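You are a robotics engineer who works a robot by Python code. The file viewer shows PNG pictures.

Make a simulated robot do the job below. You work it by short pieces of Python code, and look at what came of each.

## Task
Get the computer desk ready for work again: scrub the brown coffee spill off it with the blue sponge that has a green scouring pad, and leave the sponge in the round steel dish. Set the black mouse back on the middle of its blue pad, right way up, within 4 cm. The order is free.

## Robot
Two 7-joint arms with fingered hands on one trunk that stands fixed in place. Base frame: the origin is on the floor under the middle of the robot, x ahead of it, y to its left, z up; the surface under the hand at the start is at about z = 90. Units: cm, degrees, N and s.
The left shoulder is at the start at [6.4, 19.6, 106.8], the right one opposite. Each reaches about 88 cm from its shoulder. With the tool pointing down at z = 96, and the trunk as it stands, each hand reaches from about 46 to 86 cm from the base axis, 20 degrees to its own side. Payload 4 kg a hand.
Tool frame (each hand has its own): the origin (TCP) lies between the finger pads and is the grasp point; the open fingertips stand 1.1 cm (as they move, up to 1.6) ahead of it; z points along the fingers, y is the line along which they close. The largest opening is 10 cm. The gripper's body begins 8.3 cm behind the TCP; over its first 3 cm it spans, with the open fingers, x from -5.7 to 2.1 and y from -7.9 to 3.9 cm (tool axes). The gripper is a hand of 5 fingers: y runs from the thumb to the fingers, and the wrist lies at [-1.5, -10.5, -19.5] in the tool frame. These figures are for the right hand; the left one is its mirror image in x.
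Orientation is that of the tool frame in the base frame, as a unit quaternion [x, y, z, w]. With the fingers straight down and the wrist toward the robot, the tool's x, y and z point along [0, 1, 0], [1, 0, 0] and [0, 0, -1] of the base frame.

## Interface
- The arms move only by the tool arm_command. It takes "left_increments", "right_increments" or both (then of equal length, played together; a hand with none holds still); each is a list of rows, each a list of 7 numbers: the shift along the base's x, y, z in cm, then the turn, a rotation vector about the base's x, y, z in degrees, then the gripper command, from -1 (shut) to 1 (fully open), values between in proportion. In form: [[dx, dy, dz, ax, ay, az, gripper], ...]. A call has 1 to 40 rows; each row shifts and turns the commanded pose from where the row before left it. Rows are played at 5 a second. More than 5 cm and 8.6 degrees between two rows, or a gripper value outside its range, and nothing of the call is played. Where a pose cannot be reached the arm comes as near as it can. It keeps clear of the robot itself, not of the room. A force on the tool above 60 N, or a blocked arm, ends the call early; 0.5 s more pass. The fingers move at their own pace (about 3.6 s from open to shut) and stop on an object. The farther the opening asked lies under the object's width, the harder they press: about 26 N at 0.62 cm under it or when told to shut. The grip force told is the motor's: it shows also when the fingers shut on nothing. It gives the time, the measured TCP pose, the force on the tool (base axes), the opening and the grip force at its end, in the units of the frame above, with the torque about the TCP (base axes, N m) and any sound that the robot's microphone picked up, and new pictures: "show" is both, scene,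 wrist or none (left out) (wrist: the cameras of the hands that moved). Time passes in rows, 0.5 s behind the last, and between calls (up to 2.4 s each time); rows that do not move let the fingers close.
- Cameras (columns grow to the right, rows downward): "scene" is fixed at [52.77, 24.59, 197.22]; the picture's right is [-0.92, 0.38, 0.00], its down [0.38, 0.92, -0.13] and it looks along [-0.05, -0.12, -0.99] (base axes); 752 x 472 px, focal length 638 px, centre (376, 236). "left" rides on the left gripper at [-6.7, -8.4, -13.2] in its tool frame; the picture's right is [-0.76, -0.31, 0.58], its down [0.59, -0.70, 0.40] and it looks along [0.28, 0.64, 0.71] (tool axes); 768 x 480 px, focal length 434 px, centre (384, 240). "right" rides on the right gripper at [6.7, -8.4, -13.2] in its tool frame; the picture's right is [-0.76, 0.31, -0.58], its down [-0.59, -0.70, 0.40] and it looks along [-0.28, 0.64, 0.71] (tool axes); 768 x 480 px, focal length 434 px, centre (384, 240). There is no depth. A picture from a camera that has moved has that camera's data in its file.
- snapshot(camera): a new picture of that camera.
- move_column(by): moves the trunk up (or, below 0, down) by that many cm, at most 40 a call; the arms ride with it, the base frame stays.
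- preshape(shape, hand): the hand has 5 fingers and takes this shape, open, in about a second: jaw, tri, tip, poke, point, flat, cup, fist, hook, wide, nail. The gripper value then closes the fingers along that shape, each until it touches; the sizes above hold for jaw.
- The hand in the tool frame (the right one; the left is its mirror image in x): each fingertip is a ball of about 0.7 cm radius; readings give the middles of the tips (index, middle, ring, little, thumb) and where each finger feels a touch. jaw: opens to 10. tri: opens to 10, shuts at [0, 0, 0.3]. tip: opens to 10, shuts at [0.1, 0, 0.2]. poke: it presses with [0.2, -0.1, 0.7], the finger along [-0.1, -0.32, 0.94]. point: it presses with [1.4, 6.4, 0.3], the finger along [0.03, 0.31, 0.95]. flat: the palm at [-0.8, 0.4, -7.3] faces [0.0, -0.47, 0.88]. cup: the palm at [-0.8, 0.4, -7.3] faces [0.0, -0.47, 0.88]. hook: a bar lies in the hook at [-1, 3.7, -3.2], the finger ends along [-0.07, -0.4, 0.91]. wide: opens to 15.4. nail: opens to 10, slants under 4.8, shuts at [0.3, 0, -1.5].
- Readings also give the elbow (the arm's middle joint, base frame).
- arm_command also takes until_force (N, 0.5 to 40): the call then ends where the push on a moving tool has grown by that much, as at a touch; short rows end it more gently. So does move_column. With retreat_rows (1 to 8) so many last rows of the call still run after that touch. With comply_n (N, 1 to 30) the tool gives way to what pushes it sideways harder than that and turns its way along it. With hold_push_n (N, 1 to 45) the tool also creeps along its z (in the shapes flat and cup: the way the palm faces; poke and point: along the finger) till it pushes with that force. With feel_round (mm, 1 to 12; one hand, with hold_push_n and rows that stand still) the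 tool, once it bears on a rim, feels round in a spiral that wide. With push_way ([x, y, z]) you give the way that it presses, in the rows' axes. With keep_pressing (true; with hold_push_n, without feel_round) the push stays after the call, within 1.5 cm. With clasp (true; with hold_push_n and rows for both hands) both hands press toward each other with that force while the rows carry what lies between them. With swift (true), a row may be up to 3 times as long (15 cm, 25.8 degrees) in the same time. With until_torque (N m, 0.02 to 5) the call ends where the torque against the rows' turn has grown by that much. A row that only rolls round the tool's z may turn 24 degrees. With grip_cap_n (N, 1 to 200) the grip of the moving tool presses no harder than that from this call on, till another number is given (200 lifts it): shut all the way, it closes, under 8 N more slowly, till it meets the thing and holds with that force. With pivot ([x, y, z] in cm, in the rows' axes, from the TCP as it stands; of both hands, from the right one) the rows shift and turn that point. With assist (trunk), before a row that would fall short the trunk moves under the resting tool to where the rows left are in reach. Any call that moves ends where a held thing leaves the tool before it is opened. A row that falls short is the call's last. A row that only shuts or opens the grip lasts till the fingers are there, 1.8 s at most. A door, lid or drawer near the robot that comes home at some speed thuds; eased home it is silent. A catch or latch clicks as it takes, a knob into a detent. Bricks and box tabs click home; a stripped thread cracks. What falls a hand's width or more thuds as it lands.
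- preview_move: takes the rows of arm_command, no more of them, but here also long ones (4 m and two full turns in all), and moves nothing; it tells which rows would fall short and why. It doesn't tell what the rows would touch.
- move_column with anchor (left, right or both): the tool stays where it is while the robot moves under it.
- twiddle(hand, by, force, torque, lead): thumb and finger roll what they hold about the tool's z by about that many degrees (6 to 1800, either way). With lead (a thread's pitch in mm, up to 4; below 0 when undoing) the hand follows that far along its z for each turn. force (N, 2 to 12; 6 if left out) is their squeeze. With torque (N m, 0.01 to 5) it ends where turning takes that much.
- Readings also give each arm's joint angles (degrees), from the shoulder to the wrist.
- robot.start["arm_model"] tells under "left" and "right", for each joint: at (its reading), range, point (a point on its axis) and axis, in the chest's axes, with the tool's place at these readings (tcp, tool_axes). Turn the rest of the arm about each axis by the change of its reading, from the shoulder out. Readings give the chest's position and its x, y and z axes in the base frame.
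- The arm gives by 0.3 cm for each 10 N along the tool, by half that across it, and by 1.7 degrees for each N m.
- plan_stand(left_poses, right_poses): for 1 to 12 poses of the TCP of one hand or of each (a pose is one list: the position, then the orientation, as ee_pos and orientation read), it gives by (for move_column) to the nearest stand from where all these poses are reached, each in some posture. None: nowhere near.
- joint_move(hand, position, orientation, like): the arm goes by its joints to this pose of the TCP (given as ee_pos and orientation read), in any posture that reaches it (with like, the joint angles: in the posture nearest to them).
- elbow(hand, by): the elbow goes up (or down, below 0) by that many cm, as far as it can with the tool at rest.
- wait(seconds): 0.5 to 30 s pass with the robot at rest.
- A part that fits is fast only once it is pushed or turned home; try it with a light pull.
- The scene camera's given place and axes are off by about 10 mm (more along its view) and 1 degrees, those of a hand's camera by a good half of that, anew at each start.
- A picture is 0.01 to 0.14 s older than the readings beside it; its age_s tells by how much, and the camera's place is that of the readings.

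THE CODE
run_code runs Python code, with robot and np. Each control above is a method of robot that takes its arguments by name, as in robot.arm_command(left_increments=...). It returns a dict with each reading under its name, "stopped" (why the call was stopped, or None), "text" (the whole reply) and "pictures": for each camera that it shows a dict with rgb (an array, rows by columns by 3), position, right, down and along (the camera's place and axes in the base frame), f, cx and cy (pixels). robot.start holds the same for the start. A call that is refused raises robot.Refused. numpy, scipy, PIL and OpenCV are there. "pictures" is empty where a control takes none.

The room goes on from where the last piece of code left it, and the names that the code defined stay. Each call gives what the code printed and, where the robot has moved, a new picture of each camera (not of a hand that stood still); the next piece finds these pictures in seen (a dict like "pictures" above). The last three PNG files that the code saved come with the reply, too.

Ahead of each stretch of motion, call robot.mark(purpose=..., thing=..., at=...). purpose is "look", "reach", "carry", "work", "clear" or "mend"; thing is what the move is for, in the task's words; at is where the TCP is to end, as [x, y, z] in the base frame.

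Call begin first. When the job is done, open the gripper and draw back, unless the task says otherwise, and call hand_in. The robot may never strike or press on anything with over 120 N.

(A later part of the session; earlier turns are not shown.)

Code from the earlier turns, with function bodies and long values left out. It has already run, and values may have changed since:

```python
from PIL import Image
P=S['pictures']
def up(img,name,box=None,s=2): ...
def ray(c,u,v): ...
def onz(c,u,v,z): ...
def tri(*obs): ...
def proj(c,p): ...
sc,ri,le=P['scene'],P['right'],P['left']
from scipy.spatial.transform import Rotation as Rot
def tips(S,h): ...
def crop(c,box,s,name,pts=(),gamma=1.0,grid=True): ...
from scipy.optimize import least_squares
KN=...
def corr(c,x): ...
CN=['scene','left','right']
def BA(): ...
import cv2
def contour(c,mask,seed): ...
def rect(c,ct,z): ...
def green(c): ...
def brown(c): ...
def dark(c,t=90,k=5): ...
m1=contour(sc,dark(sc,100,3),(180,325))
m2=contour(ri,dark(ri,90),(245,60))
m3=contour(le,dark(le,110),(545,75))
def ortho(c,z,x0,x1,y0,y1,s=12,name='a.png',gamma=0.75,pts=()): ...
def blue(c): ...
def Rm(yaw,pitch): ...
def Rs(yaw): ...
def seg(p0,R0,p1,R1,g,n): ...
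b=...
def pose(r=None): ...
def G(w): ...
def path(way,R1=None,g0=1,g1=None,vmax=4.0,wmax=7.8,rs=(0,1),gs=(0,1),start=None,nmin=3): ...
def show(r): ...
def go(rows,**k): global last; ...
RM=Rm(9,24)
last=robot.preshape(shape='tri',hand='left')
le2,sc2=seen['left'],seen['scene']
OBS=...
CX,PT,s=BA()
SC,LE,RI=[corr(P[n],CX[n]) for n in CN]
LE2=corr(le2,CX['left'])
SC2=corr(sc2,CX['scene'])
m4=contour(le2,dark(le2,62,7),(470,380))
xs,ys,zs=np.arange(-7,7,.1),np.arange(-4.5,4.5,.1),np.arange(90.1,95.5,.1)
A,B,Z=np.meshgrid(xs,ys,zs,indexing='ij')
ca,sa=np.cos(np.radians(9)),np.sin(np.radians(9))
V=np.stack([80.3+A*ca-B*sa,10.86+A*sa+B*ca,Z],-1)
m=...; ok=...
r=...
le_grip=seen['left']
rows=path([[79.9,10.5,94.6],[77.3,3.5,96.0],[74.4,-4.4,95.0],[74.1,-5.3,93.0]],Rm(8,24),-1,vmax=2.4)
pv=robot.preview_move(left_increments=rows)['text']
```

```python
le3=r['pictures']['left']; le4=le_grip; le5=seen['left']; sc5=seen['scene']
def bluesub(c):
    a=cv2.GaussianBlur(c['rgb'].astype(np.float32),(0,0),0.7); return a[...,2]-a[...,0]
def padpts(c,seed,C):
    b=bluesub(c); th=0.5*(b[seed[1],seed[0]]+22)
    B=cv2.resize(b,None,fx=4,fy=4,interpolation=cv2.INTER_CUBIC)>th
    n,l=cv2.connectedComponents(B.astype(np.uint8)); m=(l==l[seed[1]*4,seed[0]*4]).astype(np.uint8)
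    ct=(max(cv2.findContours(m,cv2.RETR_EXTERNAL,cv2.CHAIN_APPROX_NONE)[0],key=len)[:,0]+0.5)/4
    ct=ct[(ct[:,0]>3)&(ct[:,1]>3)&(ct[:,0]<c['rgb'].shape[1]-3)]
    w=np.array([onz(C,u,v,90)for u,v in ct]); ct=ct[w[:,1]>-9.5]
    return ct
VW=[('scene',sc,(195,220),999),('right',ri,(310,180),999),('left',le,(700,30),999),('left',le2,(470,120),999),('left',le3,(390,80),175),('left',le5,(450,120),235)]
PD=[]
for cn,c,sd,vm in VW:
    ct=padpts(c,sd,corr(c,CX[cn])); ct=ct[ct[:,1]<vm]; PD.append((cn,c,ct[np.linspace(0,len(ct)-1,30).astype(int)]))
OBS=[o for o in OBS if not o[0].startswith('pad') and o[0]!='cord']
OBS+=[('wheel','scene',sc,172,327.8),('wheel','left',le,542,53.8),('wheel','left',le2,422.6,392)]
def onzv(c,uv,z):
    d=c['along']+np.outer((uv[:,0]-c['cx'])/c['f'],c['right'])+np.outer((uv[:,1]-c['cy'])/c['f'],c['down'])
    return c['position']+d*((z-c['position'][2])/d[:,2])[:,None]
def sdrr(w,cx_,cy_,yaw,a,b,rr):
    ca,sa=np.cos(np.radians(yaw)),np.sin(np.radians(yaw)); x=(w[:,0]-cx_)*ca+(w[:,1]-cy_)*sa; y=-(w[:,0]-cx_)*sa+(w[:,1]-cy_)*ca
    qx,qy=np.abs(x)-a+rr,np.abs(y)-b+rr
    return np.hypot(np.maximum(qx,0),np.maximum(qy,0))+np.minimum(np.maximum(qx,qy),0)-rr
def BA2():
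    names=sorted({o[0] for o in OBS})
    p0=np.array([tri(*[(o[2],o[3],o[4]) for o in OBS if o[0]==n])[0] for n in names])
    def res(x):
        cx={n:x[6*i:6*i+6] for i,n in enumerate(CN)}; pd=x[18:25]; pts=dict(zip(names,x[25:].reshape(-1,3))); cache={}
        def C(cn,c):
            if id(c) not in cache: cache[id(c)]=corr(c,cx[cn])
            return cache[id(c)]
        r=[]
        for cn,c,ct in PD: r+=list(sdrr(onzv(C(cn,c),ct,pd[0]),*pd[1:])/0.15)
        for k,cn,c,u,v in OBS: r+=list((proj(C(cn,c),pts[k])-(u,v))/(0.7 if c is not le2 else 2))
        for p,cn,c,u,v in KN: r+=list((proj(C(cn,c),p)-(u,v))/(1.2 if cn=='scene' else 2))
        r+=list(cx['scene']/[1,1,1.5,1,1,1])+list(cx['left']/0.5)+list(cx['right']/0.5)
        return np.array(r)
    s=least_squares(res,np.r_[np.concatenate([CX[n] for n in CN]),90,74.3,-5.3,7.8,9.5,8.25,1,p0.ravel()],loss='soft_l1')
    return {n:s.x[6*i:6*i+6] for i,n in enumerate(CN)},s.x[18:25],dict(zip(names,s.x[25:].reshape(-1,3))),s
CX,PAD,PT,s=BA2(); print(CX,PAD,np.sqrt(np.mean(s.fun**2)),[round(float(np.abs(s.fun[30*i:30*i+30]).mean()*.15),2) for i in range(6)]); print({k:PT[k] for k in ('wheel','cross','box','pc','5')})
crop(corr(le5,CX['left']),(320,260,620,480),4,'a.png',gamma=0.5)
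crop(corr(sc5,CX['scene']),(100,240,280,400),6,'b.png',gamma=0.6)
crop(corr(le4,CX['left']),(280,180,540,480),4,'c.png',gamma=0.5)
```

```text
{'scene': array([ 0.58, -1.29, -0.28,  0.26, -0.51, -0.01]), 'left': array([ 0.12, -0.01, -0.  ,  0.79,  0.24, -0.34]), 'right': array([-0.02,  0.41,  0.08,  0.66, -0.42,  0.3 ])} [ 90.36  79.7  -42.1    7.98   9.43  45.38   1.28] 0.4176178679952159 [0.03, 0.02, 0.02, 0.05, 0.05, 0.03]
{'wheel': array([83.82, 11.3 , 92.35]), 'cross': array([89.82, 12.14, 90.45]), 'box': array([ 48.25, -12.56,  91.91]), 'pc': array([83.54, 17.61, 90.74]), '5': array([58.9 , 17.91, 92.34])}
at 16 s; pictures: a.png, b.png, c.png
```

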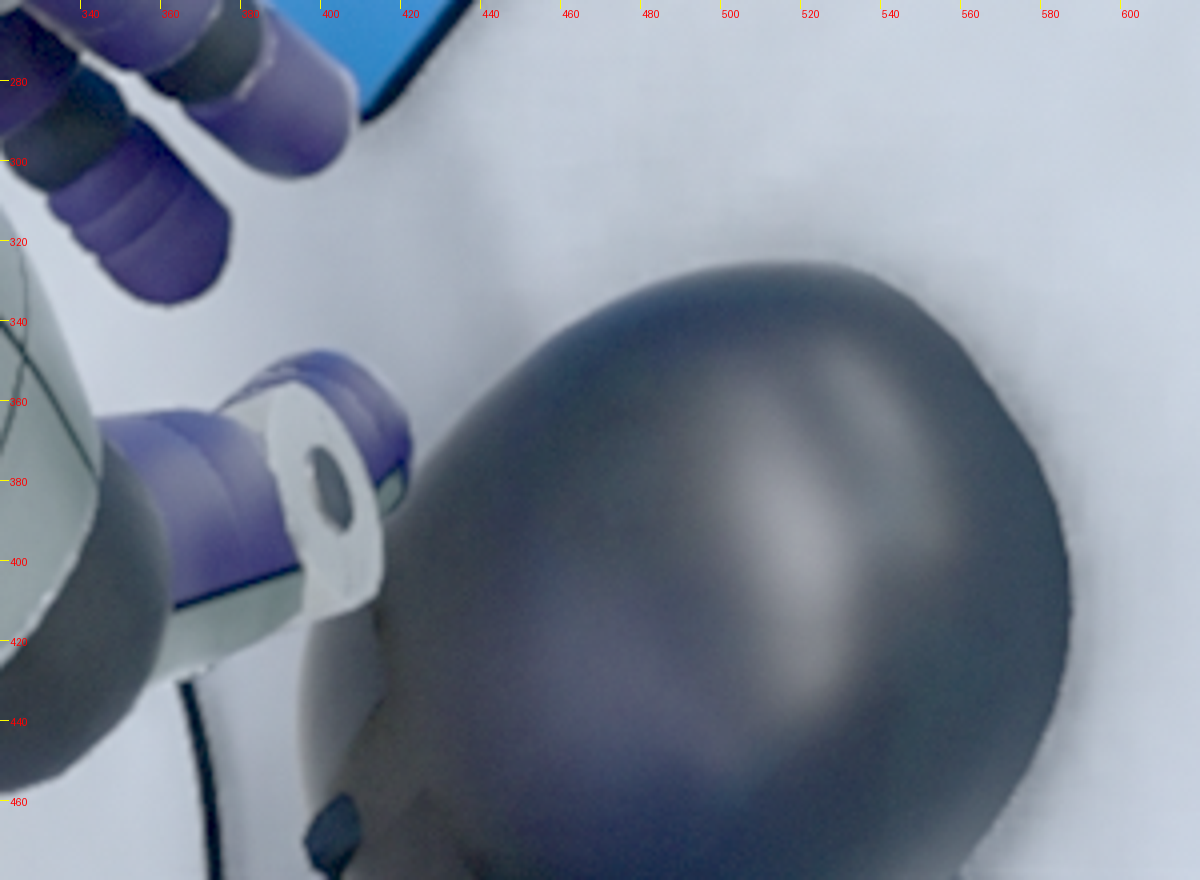

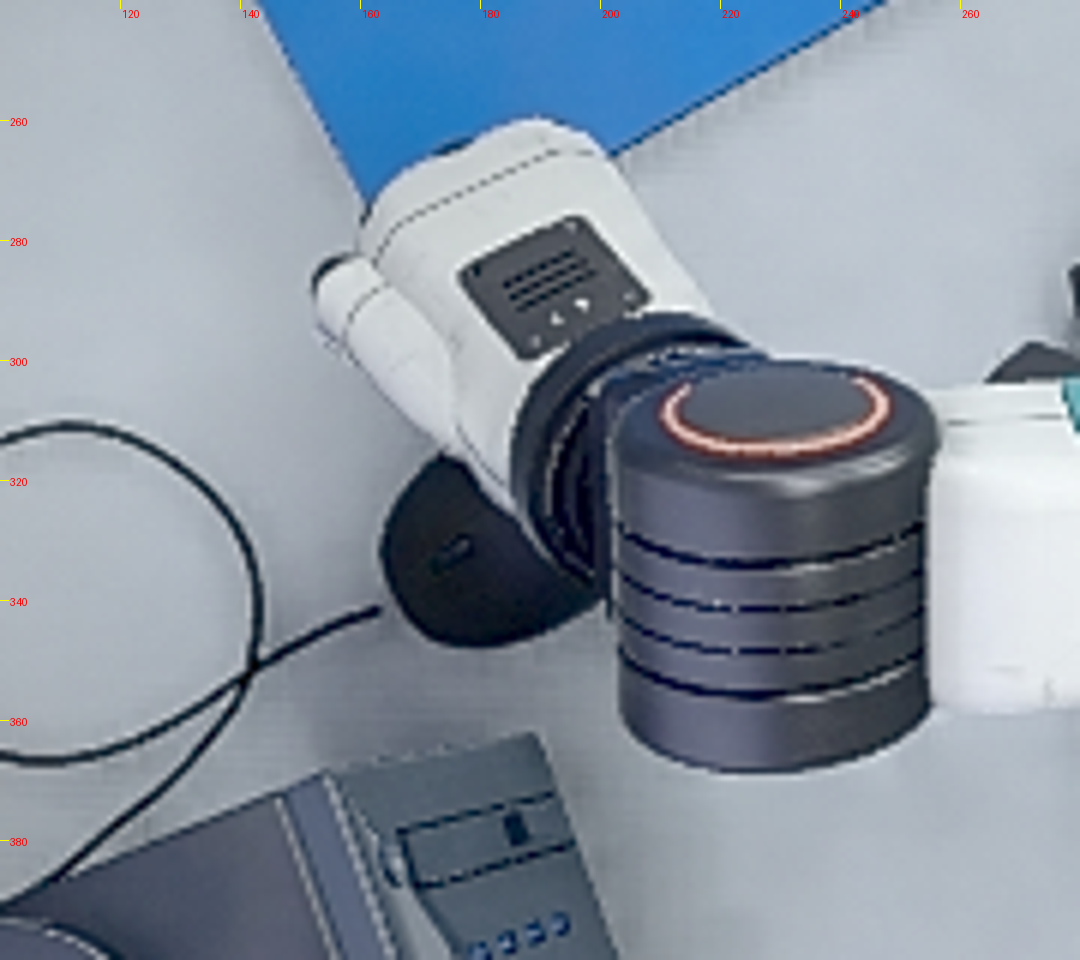

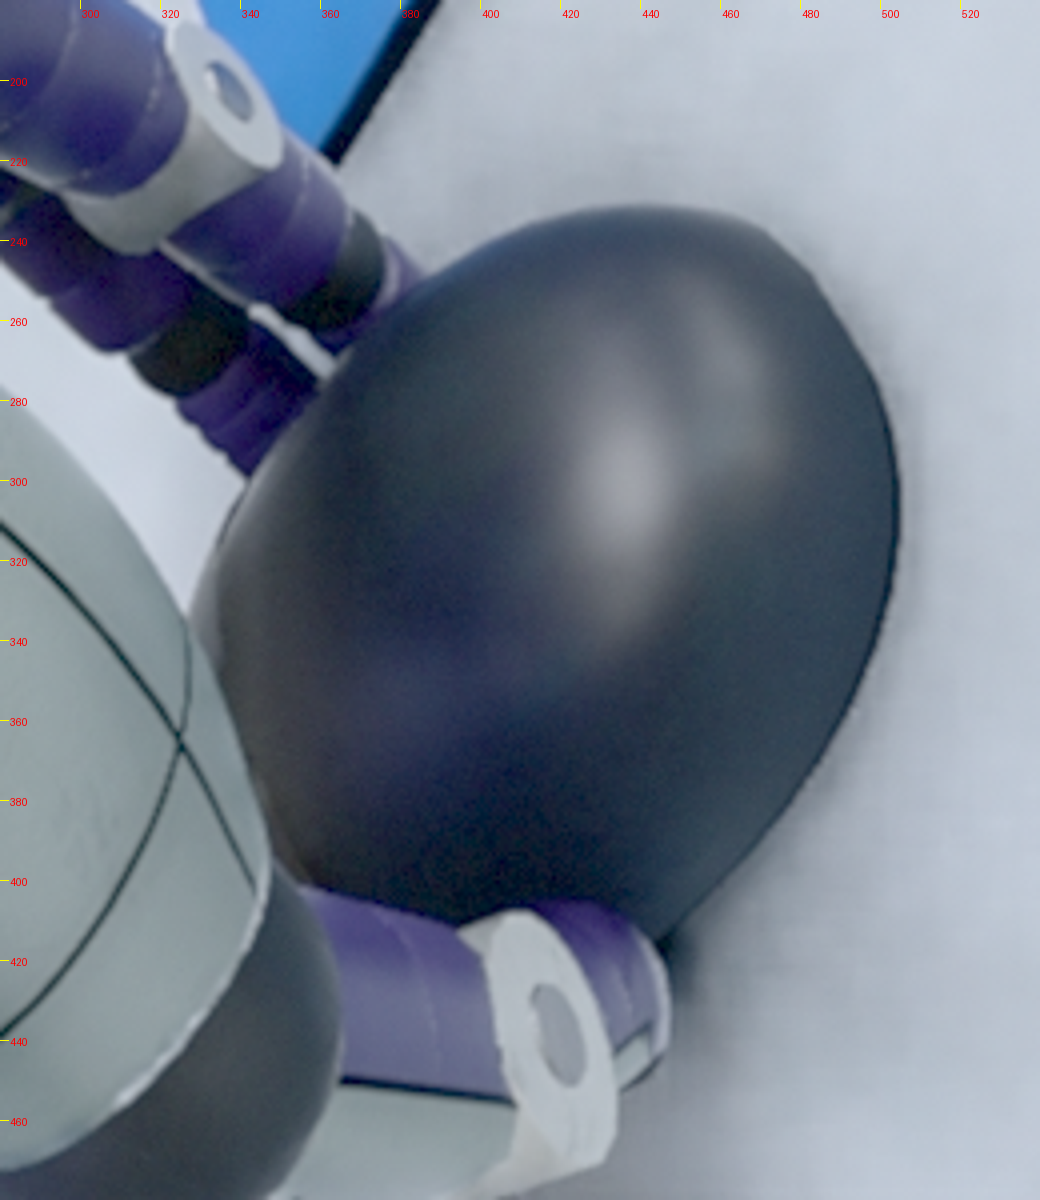

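```python
from scipy.ndimage import map_coordinates, gaussian_filter
from scipy.spatial import ConvexHull
def outline(c,cen,angs,rmin,rmax):
    g=gaussian_filter(c['rgb'].astype(float).mean(2),0.6); out=[]
    for a in np.radians(angs):
        rr=np.arange(rmin,rmax,0.2); p=map_coordinates(g,[cen[1]-.5+rr*np.sin(a),cen[0]-.5+rr*np.cos(a)],order=1,mode='nearest')
        k=np.argmax(gaussian_filter(np.gradient(p),3)); out.append([cen[0]+rr[k]*np.cos(a),cen[1]+rr[k]*np.sin(a)])
    return np.array(out)
OL=[('scene',sc,outline(sc,(191,318),np.arange(0,360,12),14,36)),
    ('right',ri,outline(ri,(239,72),np.arange(0,360,15),20,38)),
    ('left',le,outline(le,(568,73),np.arange(0,360,15),24,50)),
    ('left',le2,outline(le2,(494,356),np.r_[np.arange(-215,112,9)],55,104)),
    ('left',le3,outline(le3,(415,320),np.arange(-160,82,8),60,115))]
O4=outline(le4,(422,332),np.arange(-165,62,8),60,115); O5=outline(le5,(495,440),np.r_[np.arange(-135,25,8),170,180,190],65,130)
def mpts(sh):
    a,b,n,egg,z0,H,m,sk,und=sh
    th=np.linspace(0,2*np.pi,72,endpoint=False); ph=np.linspace(0,np.pi/2,16)
    spw=lambda v,e:np.sign(v)*np.abs(v)**e
    X=spw(np.cos(th),2/n)[None]*spw(np.cos(ph),2/m)[:,None]; Y=spw(np.sin(th),2/n)[None]*spw(np.cos(ph),2/m)[:,None]
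    Zz=z0+(H-z0)*spw(np.sin(ph),2/m)[:,None]*(1-sk*X)
    p=np.stack([a*X,b*Y*(1+egg*X),Zz],-1); bot=p[0]*[1-und/a,1-und/b,0]
    return np.vstack([p.reshape(-1,3),bot])
def sil(c,W,ct):
    Q=W-c['position']; zz=Q@c['along']; uv=np.c_[c['cx']+c['f']*(Q@c['right'])/zz,c['cy']+c['f']*(Q@c['down'])/zz]
    E=ConvexHull(uv).equations; return (ct@E[:,:2].T+E[:,2]).max(1)*zz.mean()/c['f']
def place(p,x,y,yaw,z=90.05,roll=0,pit=0): return Rot.from_euler('xyz',[roll,pit,yaw],degrees=True).apply(p)+[x,y,z]
def resm(x):
    W=place(mpts(x[3:12]),*x[:3]); r=[]
    for i,(cn,c,ct) in enumerate(OL):
        C=corr(c,CX[cn]); C['position']=C['position']+x[12+2*i]*C['right']+x[13+2*i]*C['down']; r+=list(sil(C,W,ct)/0.04)
    return np.r_[r,x[12:]/0.1,(x[11]-0.1)/0.15,(x[7]-0.5)/0.5]
sm=least_squares(resm,np.r_[80.6,10.9,9,5.5,3.05,2.5,0,0.5,3.3,2.2,0.2,0.1,np.zeros(10)],loss='soft_l1',diff_step=None)
print(sm.x,np.sqrt(np.mean(sm.fun**2))); SH=sm.x[3:12]; MP=mpts(SH)
a,b,n,egg,z0,H,m,sk,und=SH
for h in (0.5,0.7,0.9,1.1,1.4,1.8,2.2):
    f=lambda h:b*(1-(max(h-z0,0)/(H-z0))**m)**(1/m); print(h,round(f(h),2),round(np.degrees(np.arctan((f(h-.02)-f(h+.02))/.04))))
C4,C5=corr(le4,CX['left']),corr(le5,CX['left']); SC5=corr(sc5,CX['scene'])
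OS5=outline(sc5,(180,332),np.arange(50,230,15),8,22)
s4=least_squares(lambda x:sil(C4,place(MP,*x),O4)/.04,sm.x[:3],loss='soft_l1'); print('in grip',s4.x,np.sqrt(np.mean(s4.fun**2)))
s5=least_squares(lambda x:np.r_[sil(C5,place(MP,*x),O5),sil(SC5,place(MP,*x),OS5)]/.04,sm.x[:3],loss='soft_l1'); print('now',s5.x,np.sqrt(np.mean(s5.fun**2)))
crop(corr(le3,CX['left']),(280,180,540,480),4,'a.png',pts=list(OL[4][2])+[list(p)+[.7] for p in tips(r,'left')],gamma=0.5)
crop(C5,(320,260,620,480),4,'b.png',pts=list(O5)+[list(p)+[.7] for p in tips(last,'left')],gamma=0.5)
```

```text
code12:19: RuntimeWarning: divide by zero encountered in power
  spw=lambda v,e:np.sign(v)*np.abs(v)**e
code12:19: RuntimeWarning: invalid value encountered in multiply
  spw=lambda v,e:np.sign(v)*np.abs(v)**e
Traceback (most recent call last):
  File "code12", line 33, in <module>
    sm=least_squares(resm,np.r_[80.6,10.9,9,5.5,3.05,2.5,0,0.5,3.3,2.2,0.2,0.1,np.zeros(10)],loss='soft_l1',diff_step=None)
  File "code12", line 31, in resm
    C=corr(c,CX[cn]); C['position']=C['position']+x[12+2*i]*C['right']+x[13+2*i]*C['down']; r+=list(sil(C,W,ct)/0.04)
                                                                                                    ~~~^^^^^^^^
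  File "code12", line 26, in sil
    E=ConvexHull(uv).equations; return (ct@E[:,:2].T+E[:,2]).max(1)*zz.mean()/c['f']
      ~~~~~~~~~~^^^^
ValueError: Points cannot contain NaN
at 16 s; pictures: none, as the robot has not moved
```

```python
x0=np.r_[80.6,10.9,9,5.5,3.05,2.5,0,0.5,3.3,2.2,0.2,0.1,np.zeros(10)]
lo=np.r_[79,10,0,5,2.6,1.8,-.3,0.0,2.4,1.5,-.2,-0.01,-np.ones(10)]; hi=np.r_[82,12,18,6,3.5,4,.3,1.8,4.5,5,.7,1,np.ones(10)]
sm=least_squares(resm,x0,bounds=(lo,hi),loss='soft_l1',x_scale=hi-lo)
print(sm.x,np.median(np.abs(sm.fun))); SH=sm.x[3:12]; MP=mpts(SH)
a,b,n,egg,z0,H,m,sk,und=SH
for h in (0.5,0.7,0.9,1.1,1.4,1.8,2.2):
    f=lambda h:b*(1-(max(h-z0,0)/(H-z0))**m)**(1/m); print(h,round(f(h),2),round(np.degrees(np.arctan((f(h-.02)-f(h+.02))/.04))))
C4,C5=corr(le4,CX['left']),corr(le5,CX['left']); SC5=corr(sc5,CX['scene'])
OS5=outline(sc5,(180,332),np.arange(50,230,15),8,22)
bd=(sm.x[:3]-[3,3,20],sm.x[:3]+[3,3,20])
s4=least_squares(lambda x:sil(C4,place(MP,*x),O4)/.04,sm.x[:3],bounds=bd,loss='soft_l1'); print('in grip',s4.x,np.median(np.abs(s4.fun)))
s5=least_squares(lambda x:np.r_[sil(C5,place(MP,*x),O5),sil(SC5,place(MP,*x),OS5)]/.04,sm.x[:3],bounds=bd,loss='soft_l1'); print('now',s5.x,np.median(np.abs(s5.fun)))
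crop(corr(le3,CX['left']),(280,180,540,480),4,'a.png',pts=list(OL[4][2])+[list(p)+[.7] for p in tips(r,'left')],gamma=0.5)
crop(C5,(320,260,620,480),4,'b.png',pts=list(O5)+[list(p)+[.7] for p in tips(last,'left')],gamma=0.5)
```

```text
[80.79 10.92  9.84  5.4   3.    2.65  0.01  0.23  3.24  2.36  0.29  0.19
  0.16  0.04 -0.12 -0.02 -0.06  0.05 -0.06  0.04 -0.07 -0.13] 0.39965785297866424
0.5 2.99 2
0.7 2.98 5
0.9 2.96 8
1.1 2.93 11
1.4 2.85 16
1.8 2.7 25
2.2 2.47 36
in grip [80.7  11.42  7.69] 0.1928431559992569
now [80.45 11.86  7.81] 1.359442295883898
at 16 s; pictures: a.png, b.png
```

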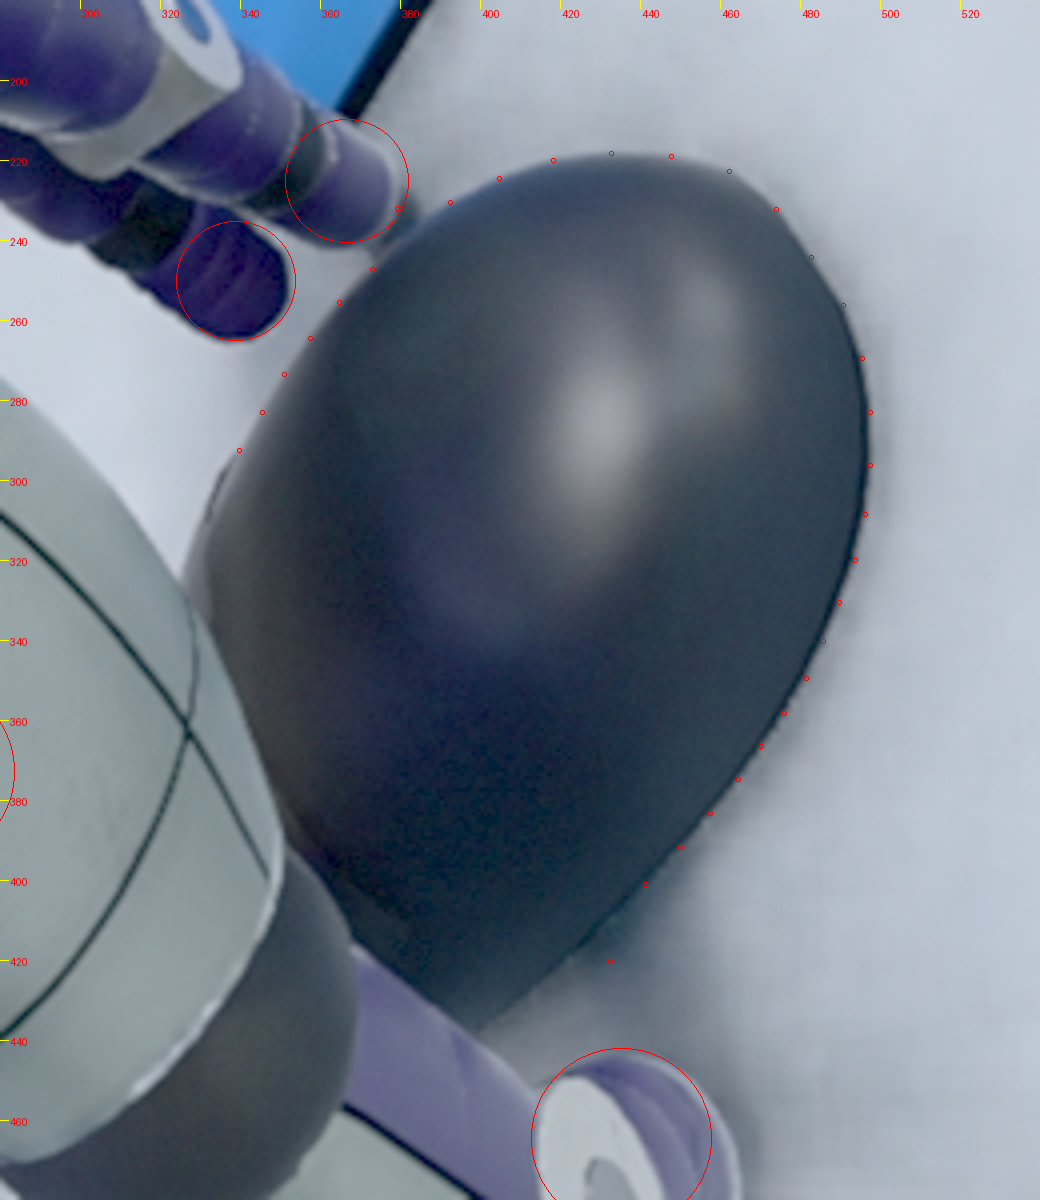

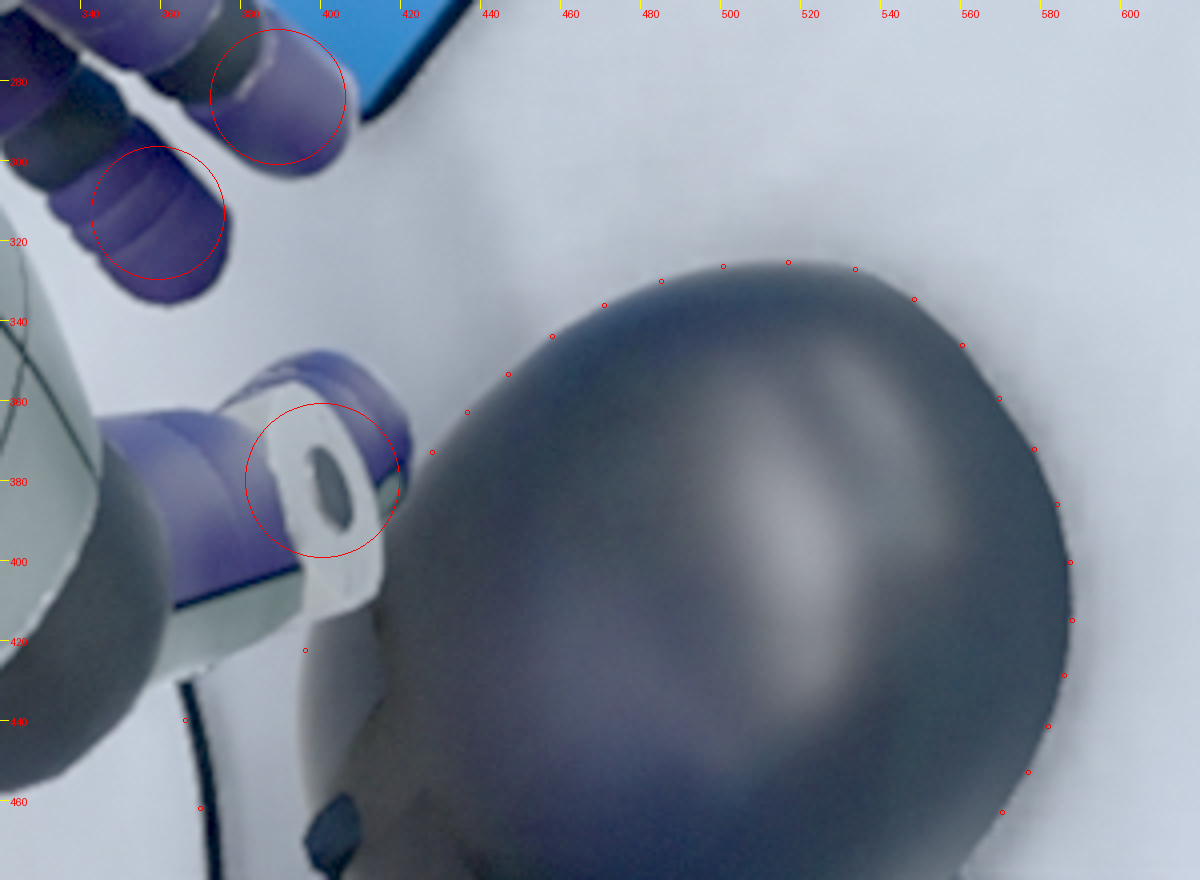

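```python
def Rm2(yaw,pitch,roll): return Rot.from_euler('z',yaw,degrees=True)*Rot.from_euler('x',roll,degrees=True)*Rm(0,pitch)
for th in (19,20,21,22,23,24):
    RM=Rm2(8,th,-2.4)
    rows=path([[79.0,9.5,96.0],[79.4,11.65,95.9]],RM,G(2.5),G(7.8),nmin=11,gs=(0,0.8))
    rows2=path([[79.5,11.65,90.9]],RM,G(7.8),vmax=1.0,start=(np.array([79.4,11.65,95.9]),RM))
    pv=robot.preview_move(left_increments=rows+rows2)['text']; print(th,pv)
    if pv.startswith('every'): break
th+=1; RM=Rm2(8,th,-2.4)
robot.mark(purpose='mend',thing='black mouse',at=[79.5,11.65,91.2])
go(path([[79.0,9.5,96.0],[79.4,11.65,95.9]],RM,G(2.5),G(7.8),nmin=11,gs=(0,0.8)))
ft=np.array(last['left_fingertips'])
if ft[0,1]-ft[4,1]>8.7:
    p,R=pose(); rows=seg(p,R,[79.5,11.65,92.0],R,G(7.8),8)+[[0,0,-0.15,0,0,0,G(7.8)]]*8
    go(rows,until_force=2.5)
    print(tips(last,'left'))
```

```text
19 left hand would fall short: row 9 (row 9: the arm is stretched; short by 0.4 cm and 1.0 degrees; the last pose is in reach with the trunk moved by -5.0 cm; with assist the robot looks for a place from which the rows are in reach)
left fingertips at the last pose, as now bent (base frame): [[78.9, 10.4, 90.4], [80.5, 11.4, 90.9], [80.1, 13.7, 95.5], [80.7, 13.7, 96.5], [79.4, 12.7, 90.6]]
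20 every row is in reach
left fingertips at the last pose, as now bent (base frame): [[78.9, 10.4, 90.4], [80.5, 11.4, 90.9], [80.0, 13.7, 95.5], [80.7, 13.7, 96.5], [79.4, 12.7, 90.6]]
t: 18.9
left_ee_pos: [79.42, 11.72, 95.87]
left_orientation: [0.98, 0.073, 0.184, 0.009]
left_wrist_force: [-0.4, -0.2, 1.2]
left_wrist_torque: [-0.02, -0.01, 0.01]
left_opening: 7.72
left_finger_force: 0.2
left_shape: tri
left_fingertips: [[-0.94, 4.42, 0.24], [0.89, 4.56, 0.38], [2.39, -1.66, -4.07], [3.26, -1.62, -4.76], [0.1, -4.58, 0.34]]
left_joint angles: [100.0, 8.2, -50.2, 16.5, 86.6, -74.7, -85.1]
left_elbow: [40.55, 22.47, 109.29]
left joints allow a turn about the tool's z of: [0.0, -160.0]
chest position: [4.58, -0.06, 107.08]
t: 22.4
left_ee_pos: [79.49, 11.59, 91.5]
left_orientation: [0.98, 0.073, 0.184, 0.009]
left_wrist_force: [-0.3, 1.1, -0.3]
left_wrist_torque: [0.01, -0.03, -0.01]
left_opening: 7.75
left_finger_force: 0.0
left_shape: tri
left_fingertips: [[-0.94, 4.42, 0.24], [0.89, 4.56, 0.38], [2.39, -1.66, -4.07], [3.26, -1.62, -4.76], [-0.04, -4.71, 0.28]]
left_joint angles: [94.0, 10.5, -49.5, 23.1, 85.4, -71.9, -83.8]
left_elbow: [40.62, 23.36, 106.19]
left joints allow a turn about the tool's z of: [0.0, -160.0]
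chest position: [4.58, -0.05, 107.08]
stopped in row 15 (left hand): the force on the tool changed by as much as was asked; the commanded pose now lies on the row's line, as far along as the tool got
[[79.33  7.08 91.14]
 [81.09  7.21 91.67]
 [79.99 13.54 96.08]
 [80.54 13.63 97.04]
 [78.9  16.25 91.01]]
at 22 s; pictures: scene, left
```

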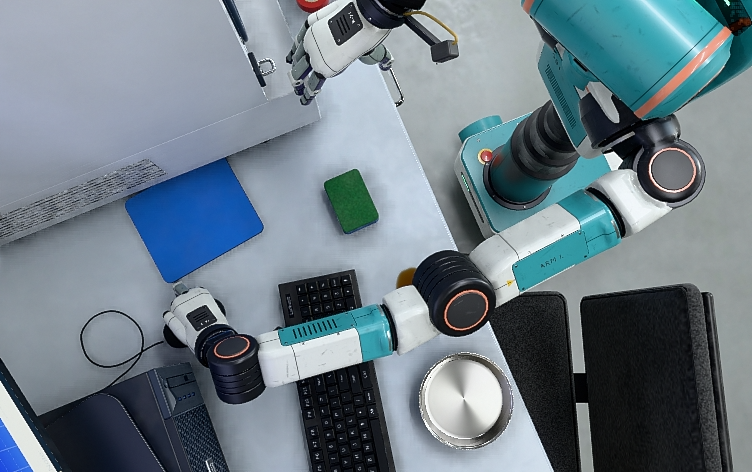

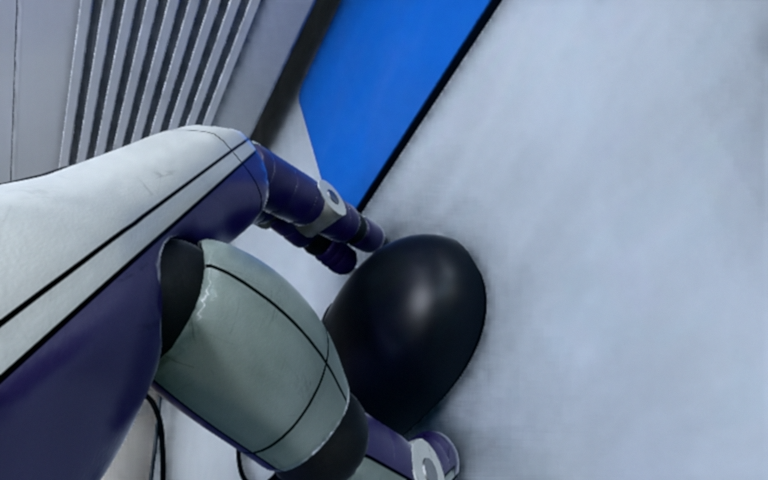

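```python
le6=seen['left']
go([[0,0,0,0,0,0,G(7.8)]]*3+[[0,0,0,0,0,0,-1]]*8,grip_cap_n=7,hold_push_n=3,push_way=[0,0,-1])
print(tips(last,'left'))
```

```text
t: 25.9
left_ee_pos: [79.47, 11.6, 91.47]
left_orientation: [0.98, 0.073, 0.185, 0.007]
left_wrist_force: [-0.6, 1.6, 3.9]
left_mean force: [-0.32, 0.33, 2.86]
left_wrist_torque: [0.06, -0.01, 0.0]
left_opening: 5.2
left_finger_force: 6.9
left_shape: tri
left_fingertips: [[-0.87, 3.15, 0.37], [0.85, 3.1, 0.35], [2.32, -1.99, -5.39], [3.19, -1.69, -6.18], [0.11, -3.65, 0.28]]
left_touch: [[-0.85, 2.69, 0.44], [0.84, 2.51, 0.52], -, -, [0.08, -3.16, 0.48]]
left_joint angles: [94.0, 10.5, -49.5, 23.1, 85.3, -71.8, -83.8]
left_elbow: [40.62, 23.36, 106.19]
left joints allow a turn about the tool's z of: [0.0, -160.0]
chest position: [4.55, -0.05, 107.08]
[[79.25  8.36 90.94]
 [80.82  8.66 91.58]
 [79.37 13.83 97.25]
 [79.92 13.65 98.31]
 [79.16 15.23 91.1 ]]
at 26 s; pictures: scene, left
```

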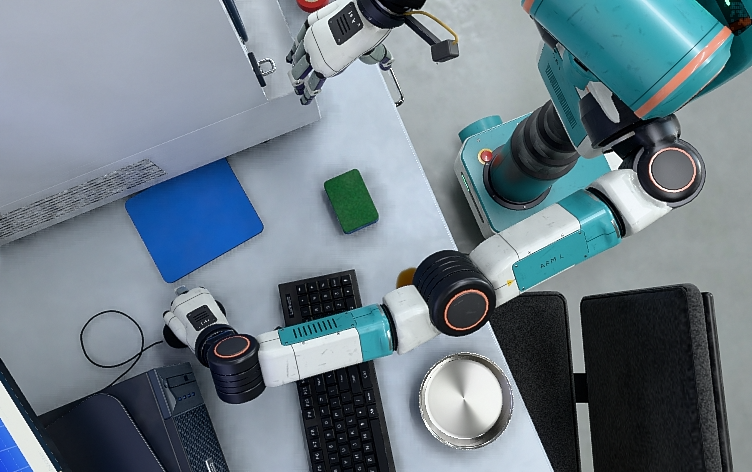

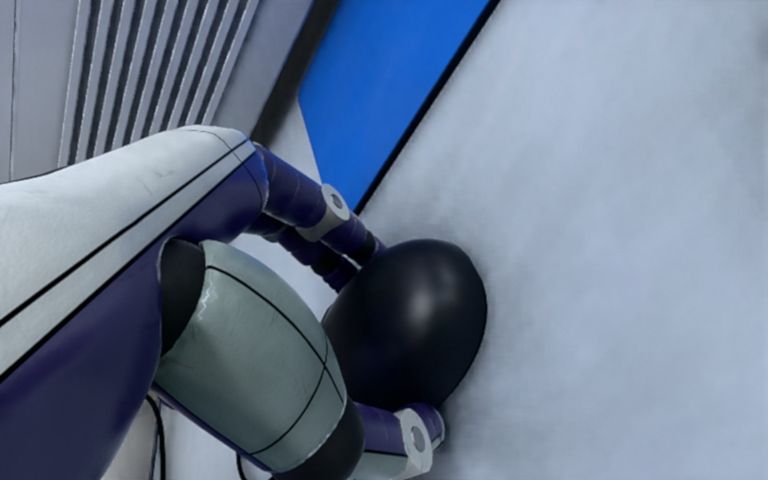

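```python
le7=seen['left']; ft7=np.array(last['left_fingertips'])
robot.mark(purpose='carry',thing='black mouse',at=[73.5,-5.1,91.8])
r8=go([[0,0,d,0,0,0,-1] for d in (0.15,0.25,0.35,0.35,0.3)],show='wrist')
def mfit(c,cen,angs,x0):
    C=corr(c,CX['left']); O=outline(c,cen,angs,55,115); return C,O
C7,O7=mfit(le7,(408,332),np.arange(-100,50,10),None); C8,O8=mfit(r8['pictures']['left'],(408,332),np.arange(-100,50,10),None)
print(np.linalg.norm(O8-(408,332),axis=1)-np.linalg.norm(O7-(408,332),axis=1))
```

```text
t: 27.6
left_ee_pos: [79.43, 11.62, 92.88]
left_orientation: [0.98, 0.074, 0.185, 0.01]
left_wrist_force: [1.2, 0.7, 1.0]
left_wrist_torque: [0.01, 0.01, 0.02]
left_opening: 4.27
left_finger_force: 4.4
left_shape: tri
left_fingertips: [[-0.76, 2.73, 0.46], [0.94, 2.39, 0.3], [2.34, -1.93, -5.67], [3.2, -1.67, -6.27], [0.13, -3.01, 0.29]]
left_touch: [[-0.91, 2.25, 0.7], -, -, -, [0.02, -2.38, 0.49]]
left_joint angles: [95.4, 10.2, -49.1, 22.4, 85.2, -72.8, -83.5]
left_elbow: [40.7, 23.36, 106.97]
left joints allow a turn about the tool's z of: [0.0, -160.0]
chest position: [4.56, -0.04, 107.09]
[-14.  -20.  -15.4  -9.8  -3.2   7.8  16.   18.6  23.2  25.6  25.8  25.6
  24.4  23.4  22. ]
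at 28 s; pictures: scene, left
```

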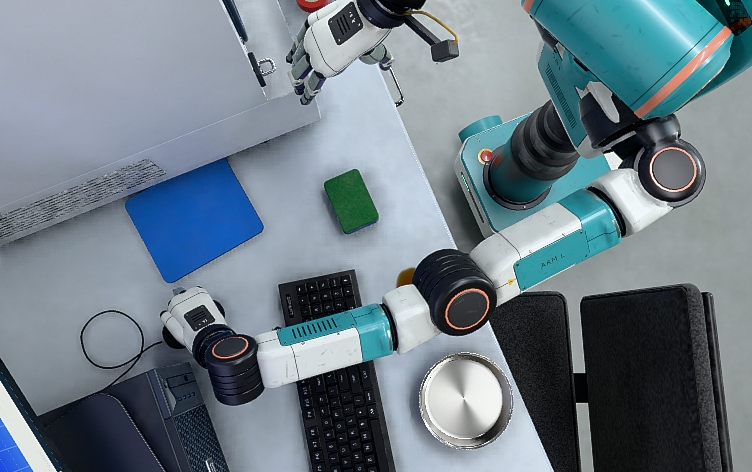

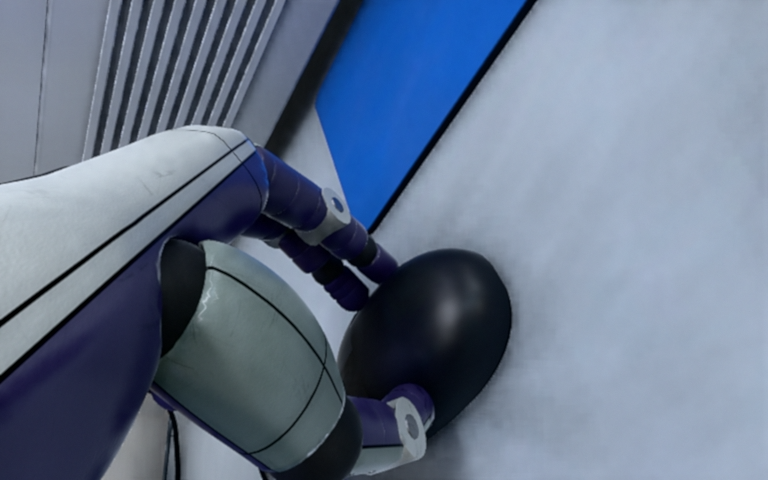

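```python
le9=seen['left']
last=robot.wait(seconds=1.0); show(last); print(tips(last,'left'))
le10=robot.snapshot(camera='left')['pictures']['left']
def fit6(c,cen,angs,x0,free=True):
    C=corr(c,CX['left']); O=outline(c,cen,angs,55,115)
    s3=least_squares(lambda x:sil(C,place(MP,*x),O)/.04,x0,bounds=(np.array(x0)-[3,3,20],np.array(x0)+[3,3,20]),loss='soft_l1')
    def W(x):
        w=place(MP,x[0],x[1],x[2],0,x[3],x[4]); w[:,2]+=90.05-w[:,2].min(); return w
    s6=least_squares(lambda x:np.r_[sil(C,W(x),O)/.04,x[3:]/10],np.r_[s3.x,.5,.5],loss='soft_l1')
    print(s3.x,round(s3.cost,1),'|',s6.x,round(s6.cost,1)); return C,O
for c,cen in ((le6,(406,328)),(le7,(408,332)),(r8['pictures']['left'],(428,345)),(le10,(428,345))): C,O=fit6(c,cen,np.r_[-165,-158,np.arange(-100,60,8)],[80.4,11.8,8])
ims=[np.array(Image.fromarray((255*(c['rgb']/255.)**.5).astype(np.uint8)).crop((290,190,530,480)).resize((720,870),Image.BICUBIC)) for c in (le7,le10)]
Image.fromarray(np.hstack(ims)).save('a.png')
```

```text
t: 28.6
left_ee_pos: [79.35, 11.4, 93.08]
left_orientation: [0.98, 0.074, 0.185, 0.01]
left_wrist_force: [0.9, -0.5, 3.2]
left_mean force: [-0.03, 0.22, 2.83]
left_wrist_torque: [-0.05, -0.03, 0.03]
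left_opening: 3.77
left_finger_force: 4.6
left_shape: tri
left_fingertips: [[-0.89, 2.55, 0.38], [0.96, 2.13, 0.25], [2.22, -1.94, -5.06], [3.26, -1.72, -5.88], [0.13, -3.01, 0.29]]
left_touch: [[-0.93, 2.08, 0.76], [0.38, 2.08, 1.04], -, -, [-0.18, -2.54, 0.6]]
left_joint angles: [95.5, 10.2, -49.1, 22.4, 85.2, -72.9, -83.5]
left_elbow: [40.7, 23.36, 106.97]
chest position: [4.56, -0.05, 107.08]
[[79.03  8.75 92.52]
 [80.63  9.44 93.29]
 [79.28 13.61 98.5 ]
 [79.97 13.54 99.65]
 [79.15 14.4  92.72]]
[80.37 11.97  9.13] 3.2 | [80.37 11.98  9.24  0.   -0.  ] 3.2
[80.41 12.1   7.37] 2.5 | [80.41 12.1   7.34  0.   -0.  ] 2.5
[80.59 11.89  5.48] 3.1 | [80.58 11.95  6.81 -1.27 -0.45] 2.0
[80.59 11.86  4.54] 21.2 | [80.47 11.93  3.66  0.68  1.02] 20.1
at 29 s; pictures: scene, left, a.png
```

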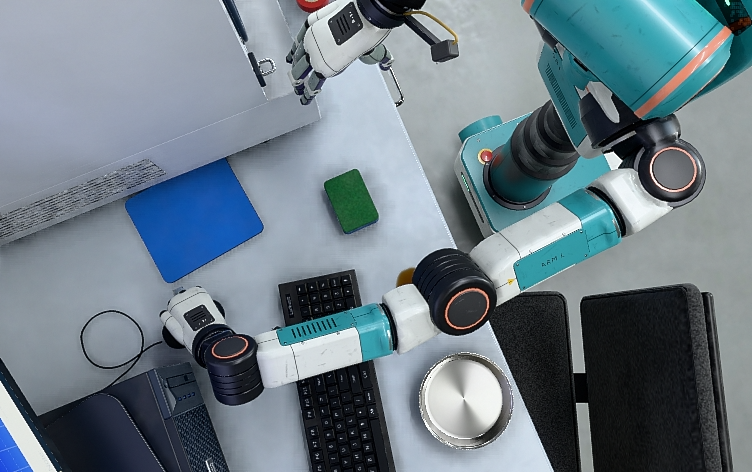

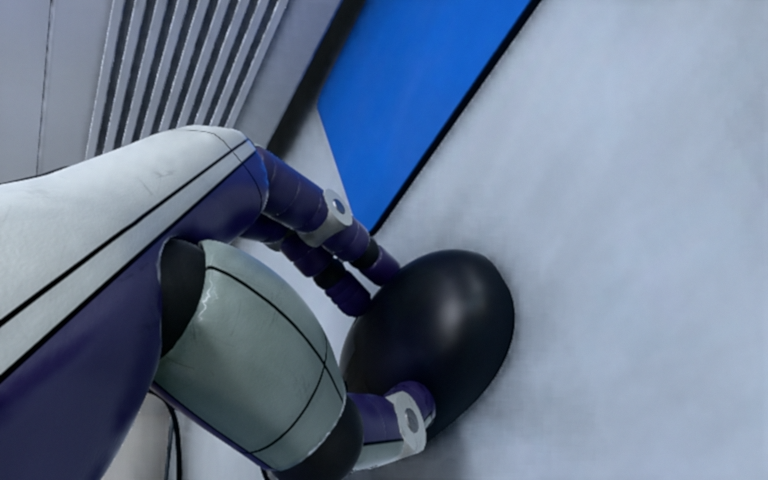

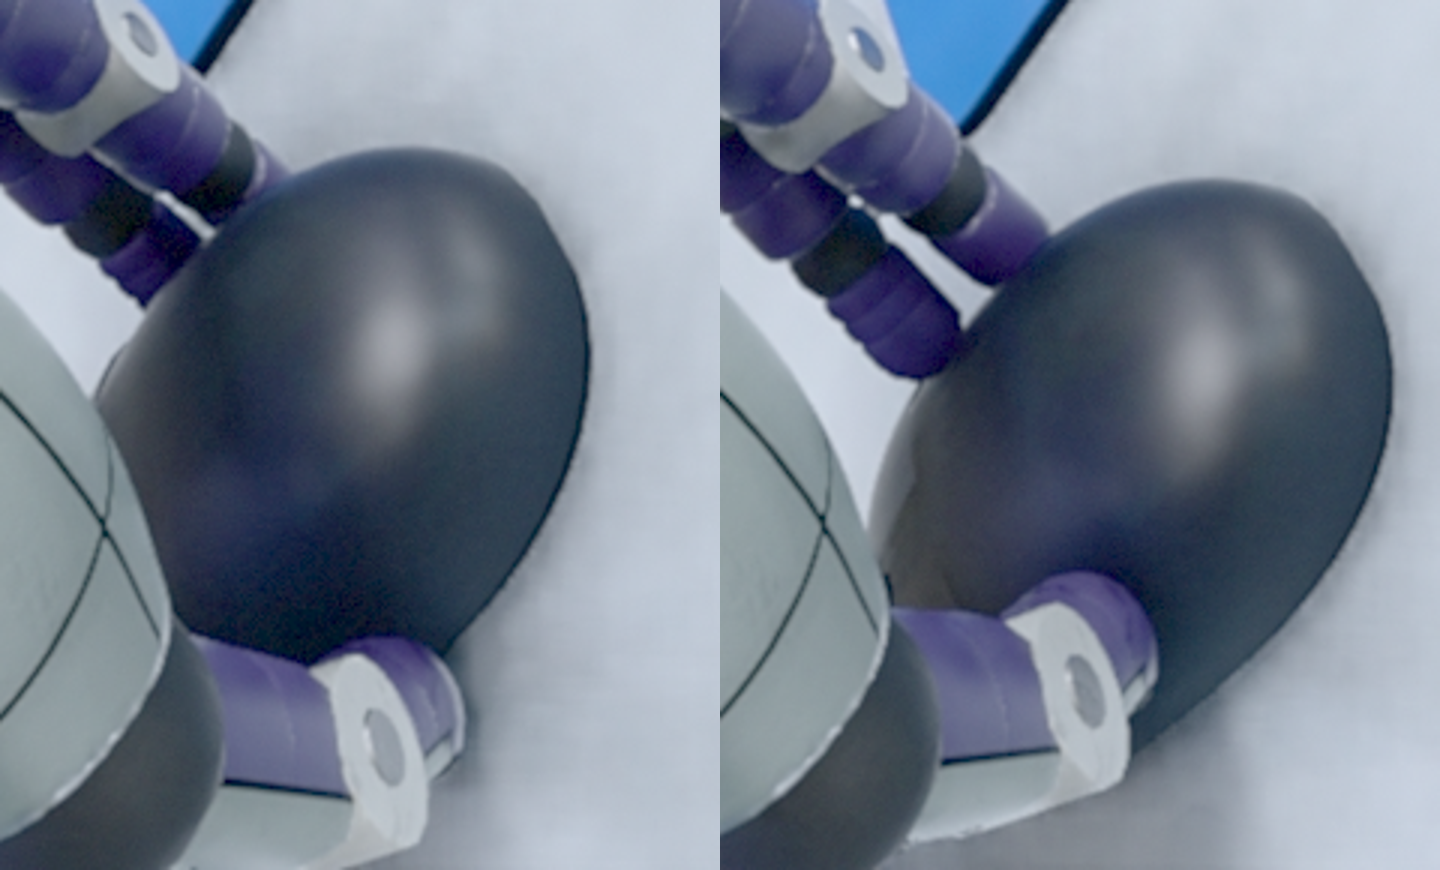

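```python
for i in range(4):
    last=robot.wait(seconds=0.5)
    print(last['t'],last['left_ee_pos'],last['left_wrist_force'],last['left_mean force'],last['left_opening'],last['left_finger_force']); print('   ',last['left_fingertips'],last.get('left_touch'))
```

```text
29.1 [79.35, 11.4, 93.08] [-0.1, 1.0, 3.5] [-0.01, 0.87, 2.94] 3.77 5.1
    [[-0.89, 2.55, 0.38], [0.96, 2.13, 0.25], [2.22, -1.94, -5.06], [3.26, -1.72, -5.88], [0.13, -3.01, 0.29]] [[-0.89, 2.13, 0.73], [0.44, 2.13, 1.08], None, None, [-0.08, -2.46, 0.6]]
29.6 [79.35, 11.4, 93.08] [-0.6, 0.5, 2.4] [-0.09, 0.24, 2.81] 3.77 4.8
    [[-0.89, 2.55, 0.38], [0.96, 2.13, 0.25], [2.22, -1.94, -5.06], [3.26, -1.72, -5.88], [0.13, -3.01, 0.29]] [[-0.88, 2.09, 0.65], [0.44, 2.13, 1.01], None, None, [-0.11, -2.48, 0.6]]
30.1 [79.35, 11.4, 93.08] [0.2, 0.6, 2.8] [-0.07, 0.7, 2.69] 3.77 3.9
    [[-0.89, 2.55, 0.38], [0.96, 2.13, 0.25], [2.22, -1.94, -5.06], [3.26, -1.72, -5.88], [0.13, -3.01, 0.29]] [[-0.93, 2.11, 0.65], [0.43, 2.04, 0.99], None, None, [-0.13, -2.42, 0.61]]
30.6 [79.36, 11.4, 93.09] [1.2, 0.2, 2.5] [0.48, 1.08, 3.3] 3.77 4.3
    [[-0.89, 2.55, 0.38], [0.96, 2.13, 0.25], [2.22, -1.94, -5.06], [3.26, -1.72, -5.88], [-0.01, -2.98, 0.22]] [[-0.88, 2.14, 0.66], [0.4, 2.18, 1.0], None, None, [-0.08, -2.38, 0.52]]
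at 31 s; pictures: scene
```

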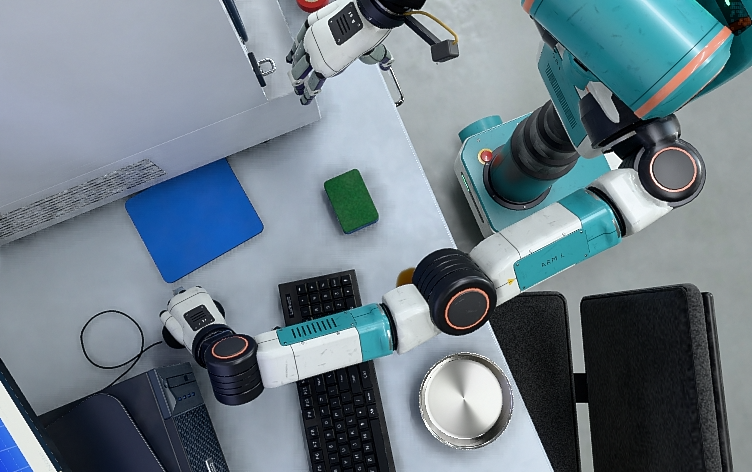

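```python
robot.mark(purpose='mend',thing='black mouse',at=[79.5,11.55,91.35])
p,R=pose(); RM=Rm2(8,21,-0.7)
a=(np.degrees((RM*R.inv()).as_rotvec())/6).tolist()
rows=[[0.02,0,dz,*a,G(w)] for dz,w in zip((0,0,-0.1,-0.15,-0.25,-0.3),(5,6,7,7.2,7.2,7.2))]+[[0,0,dz,0,0,0,G(7.2)] for dz in (-0.3,-0.2,-0.1)]
go(rows); print(tips(last,'left'))
go([[0,0,0,0,0,0,G(7.2)]]*4+[[0,0,0,0,0,0,-1]]*6,grip_cap_n=200,hold_push_n=5,push_way=[0,0,-1])
print(tips(last,'left'))
```

```text
t: 33.2
left_ee_pos: [79.47, 11.54, 91.31]
left_orientation: [0.981, 0.069, 0.179, -0.009]
left_wrist_force: [-0.4, -0.7, -0.1]
left_wrist_torque: [-0.01, -0.01, 0.02]
left_opening: 7.01
left_finger_force: 0.1
left_shape: tri
left_fingertips: [[-0.99, 4.29, 0.37], [0.78, 4.28, 0.33], [2.36, -1.66, -4.08], [3.29, -1.64, -4.9], [-0.01, -4.39, 0.3]]
left_joint angles: [96.6, 7.4, -49.5, 15.8, 84.1, -72.5, -86.9]
left_elbow: [40.74, 21.71, 107.37]
left joints allow a turn about the tool's z of: [0.0, -160.0]
chest position: [4.58, -0.08, 107.08]
[[79.28  7.18 90.64]
 [80.9   7.42 91.31]
 [80.   13.32 95.95]
 [80.57 13.39 97.04]
 [78.96 15.9  90.99]]
t: 36.9
left_ee_pos: [79.52, 11.44, 91.29]
left_orientation: [0.981, 0.072, 0.179, -0.009]
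left_wrist_force: [1.0, -0.5, 5.6]
left_mean force: [-0.15, -0.87, 5.01]
left_wrist_torque: [0.02, 0.01, 0.06]
left_opening: 4.74
left_finger_force: 26.2
left_shape: tri
left_fingertips: [[-0.8, 3.05, 0.36], [0.81, 3.09, 0.45], [2.27, -1.96, -5.32], [3.19, -1.74, -6.09], [-0.07, -3.56, 0.3]]
left_touch: [[-0.82, 2.76, 0.54], [0.8, 2.71, 0.46], -, -, [-0.02, -3.05, 0.54]]
left_joint angles: [96.0, 7.9, -49.5, 17.7, 83.9, -72.4, -85.8]
left_elbow: [40.75, 21.83, 107.39]
left joints allow a turn about the tool's z of: [0.0, -160.0]
chest position: [4.54, -0.07, 107.08]
[[79.35  8.33 90.7 ]
 [80.87  8.51 91.18]
 [79.48 13.46 97.05]
 [80.09 13.34 98.1 ]
 [79.05 14.97 90.96]]
at 37 s; pictures: scene, left
```

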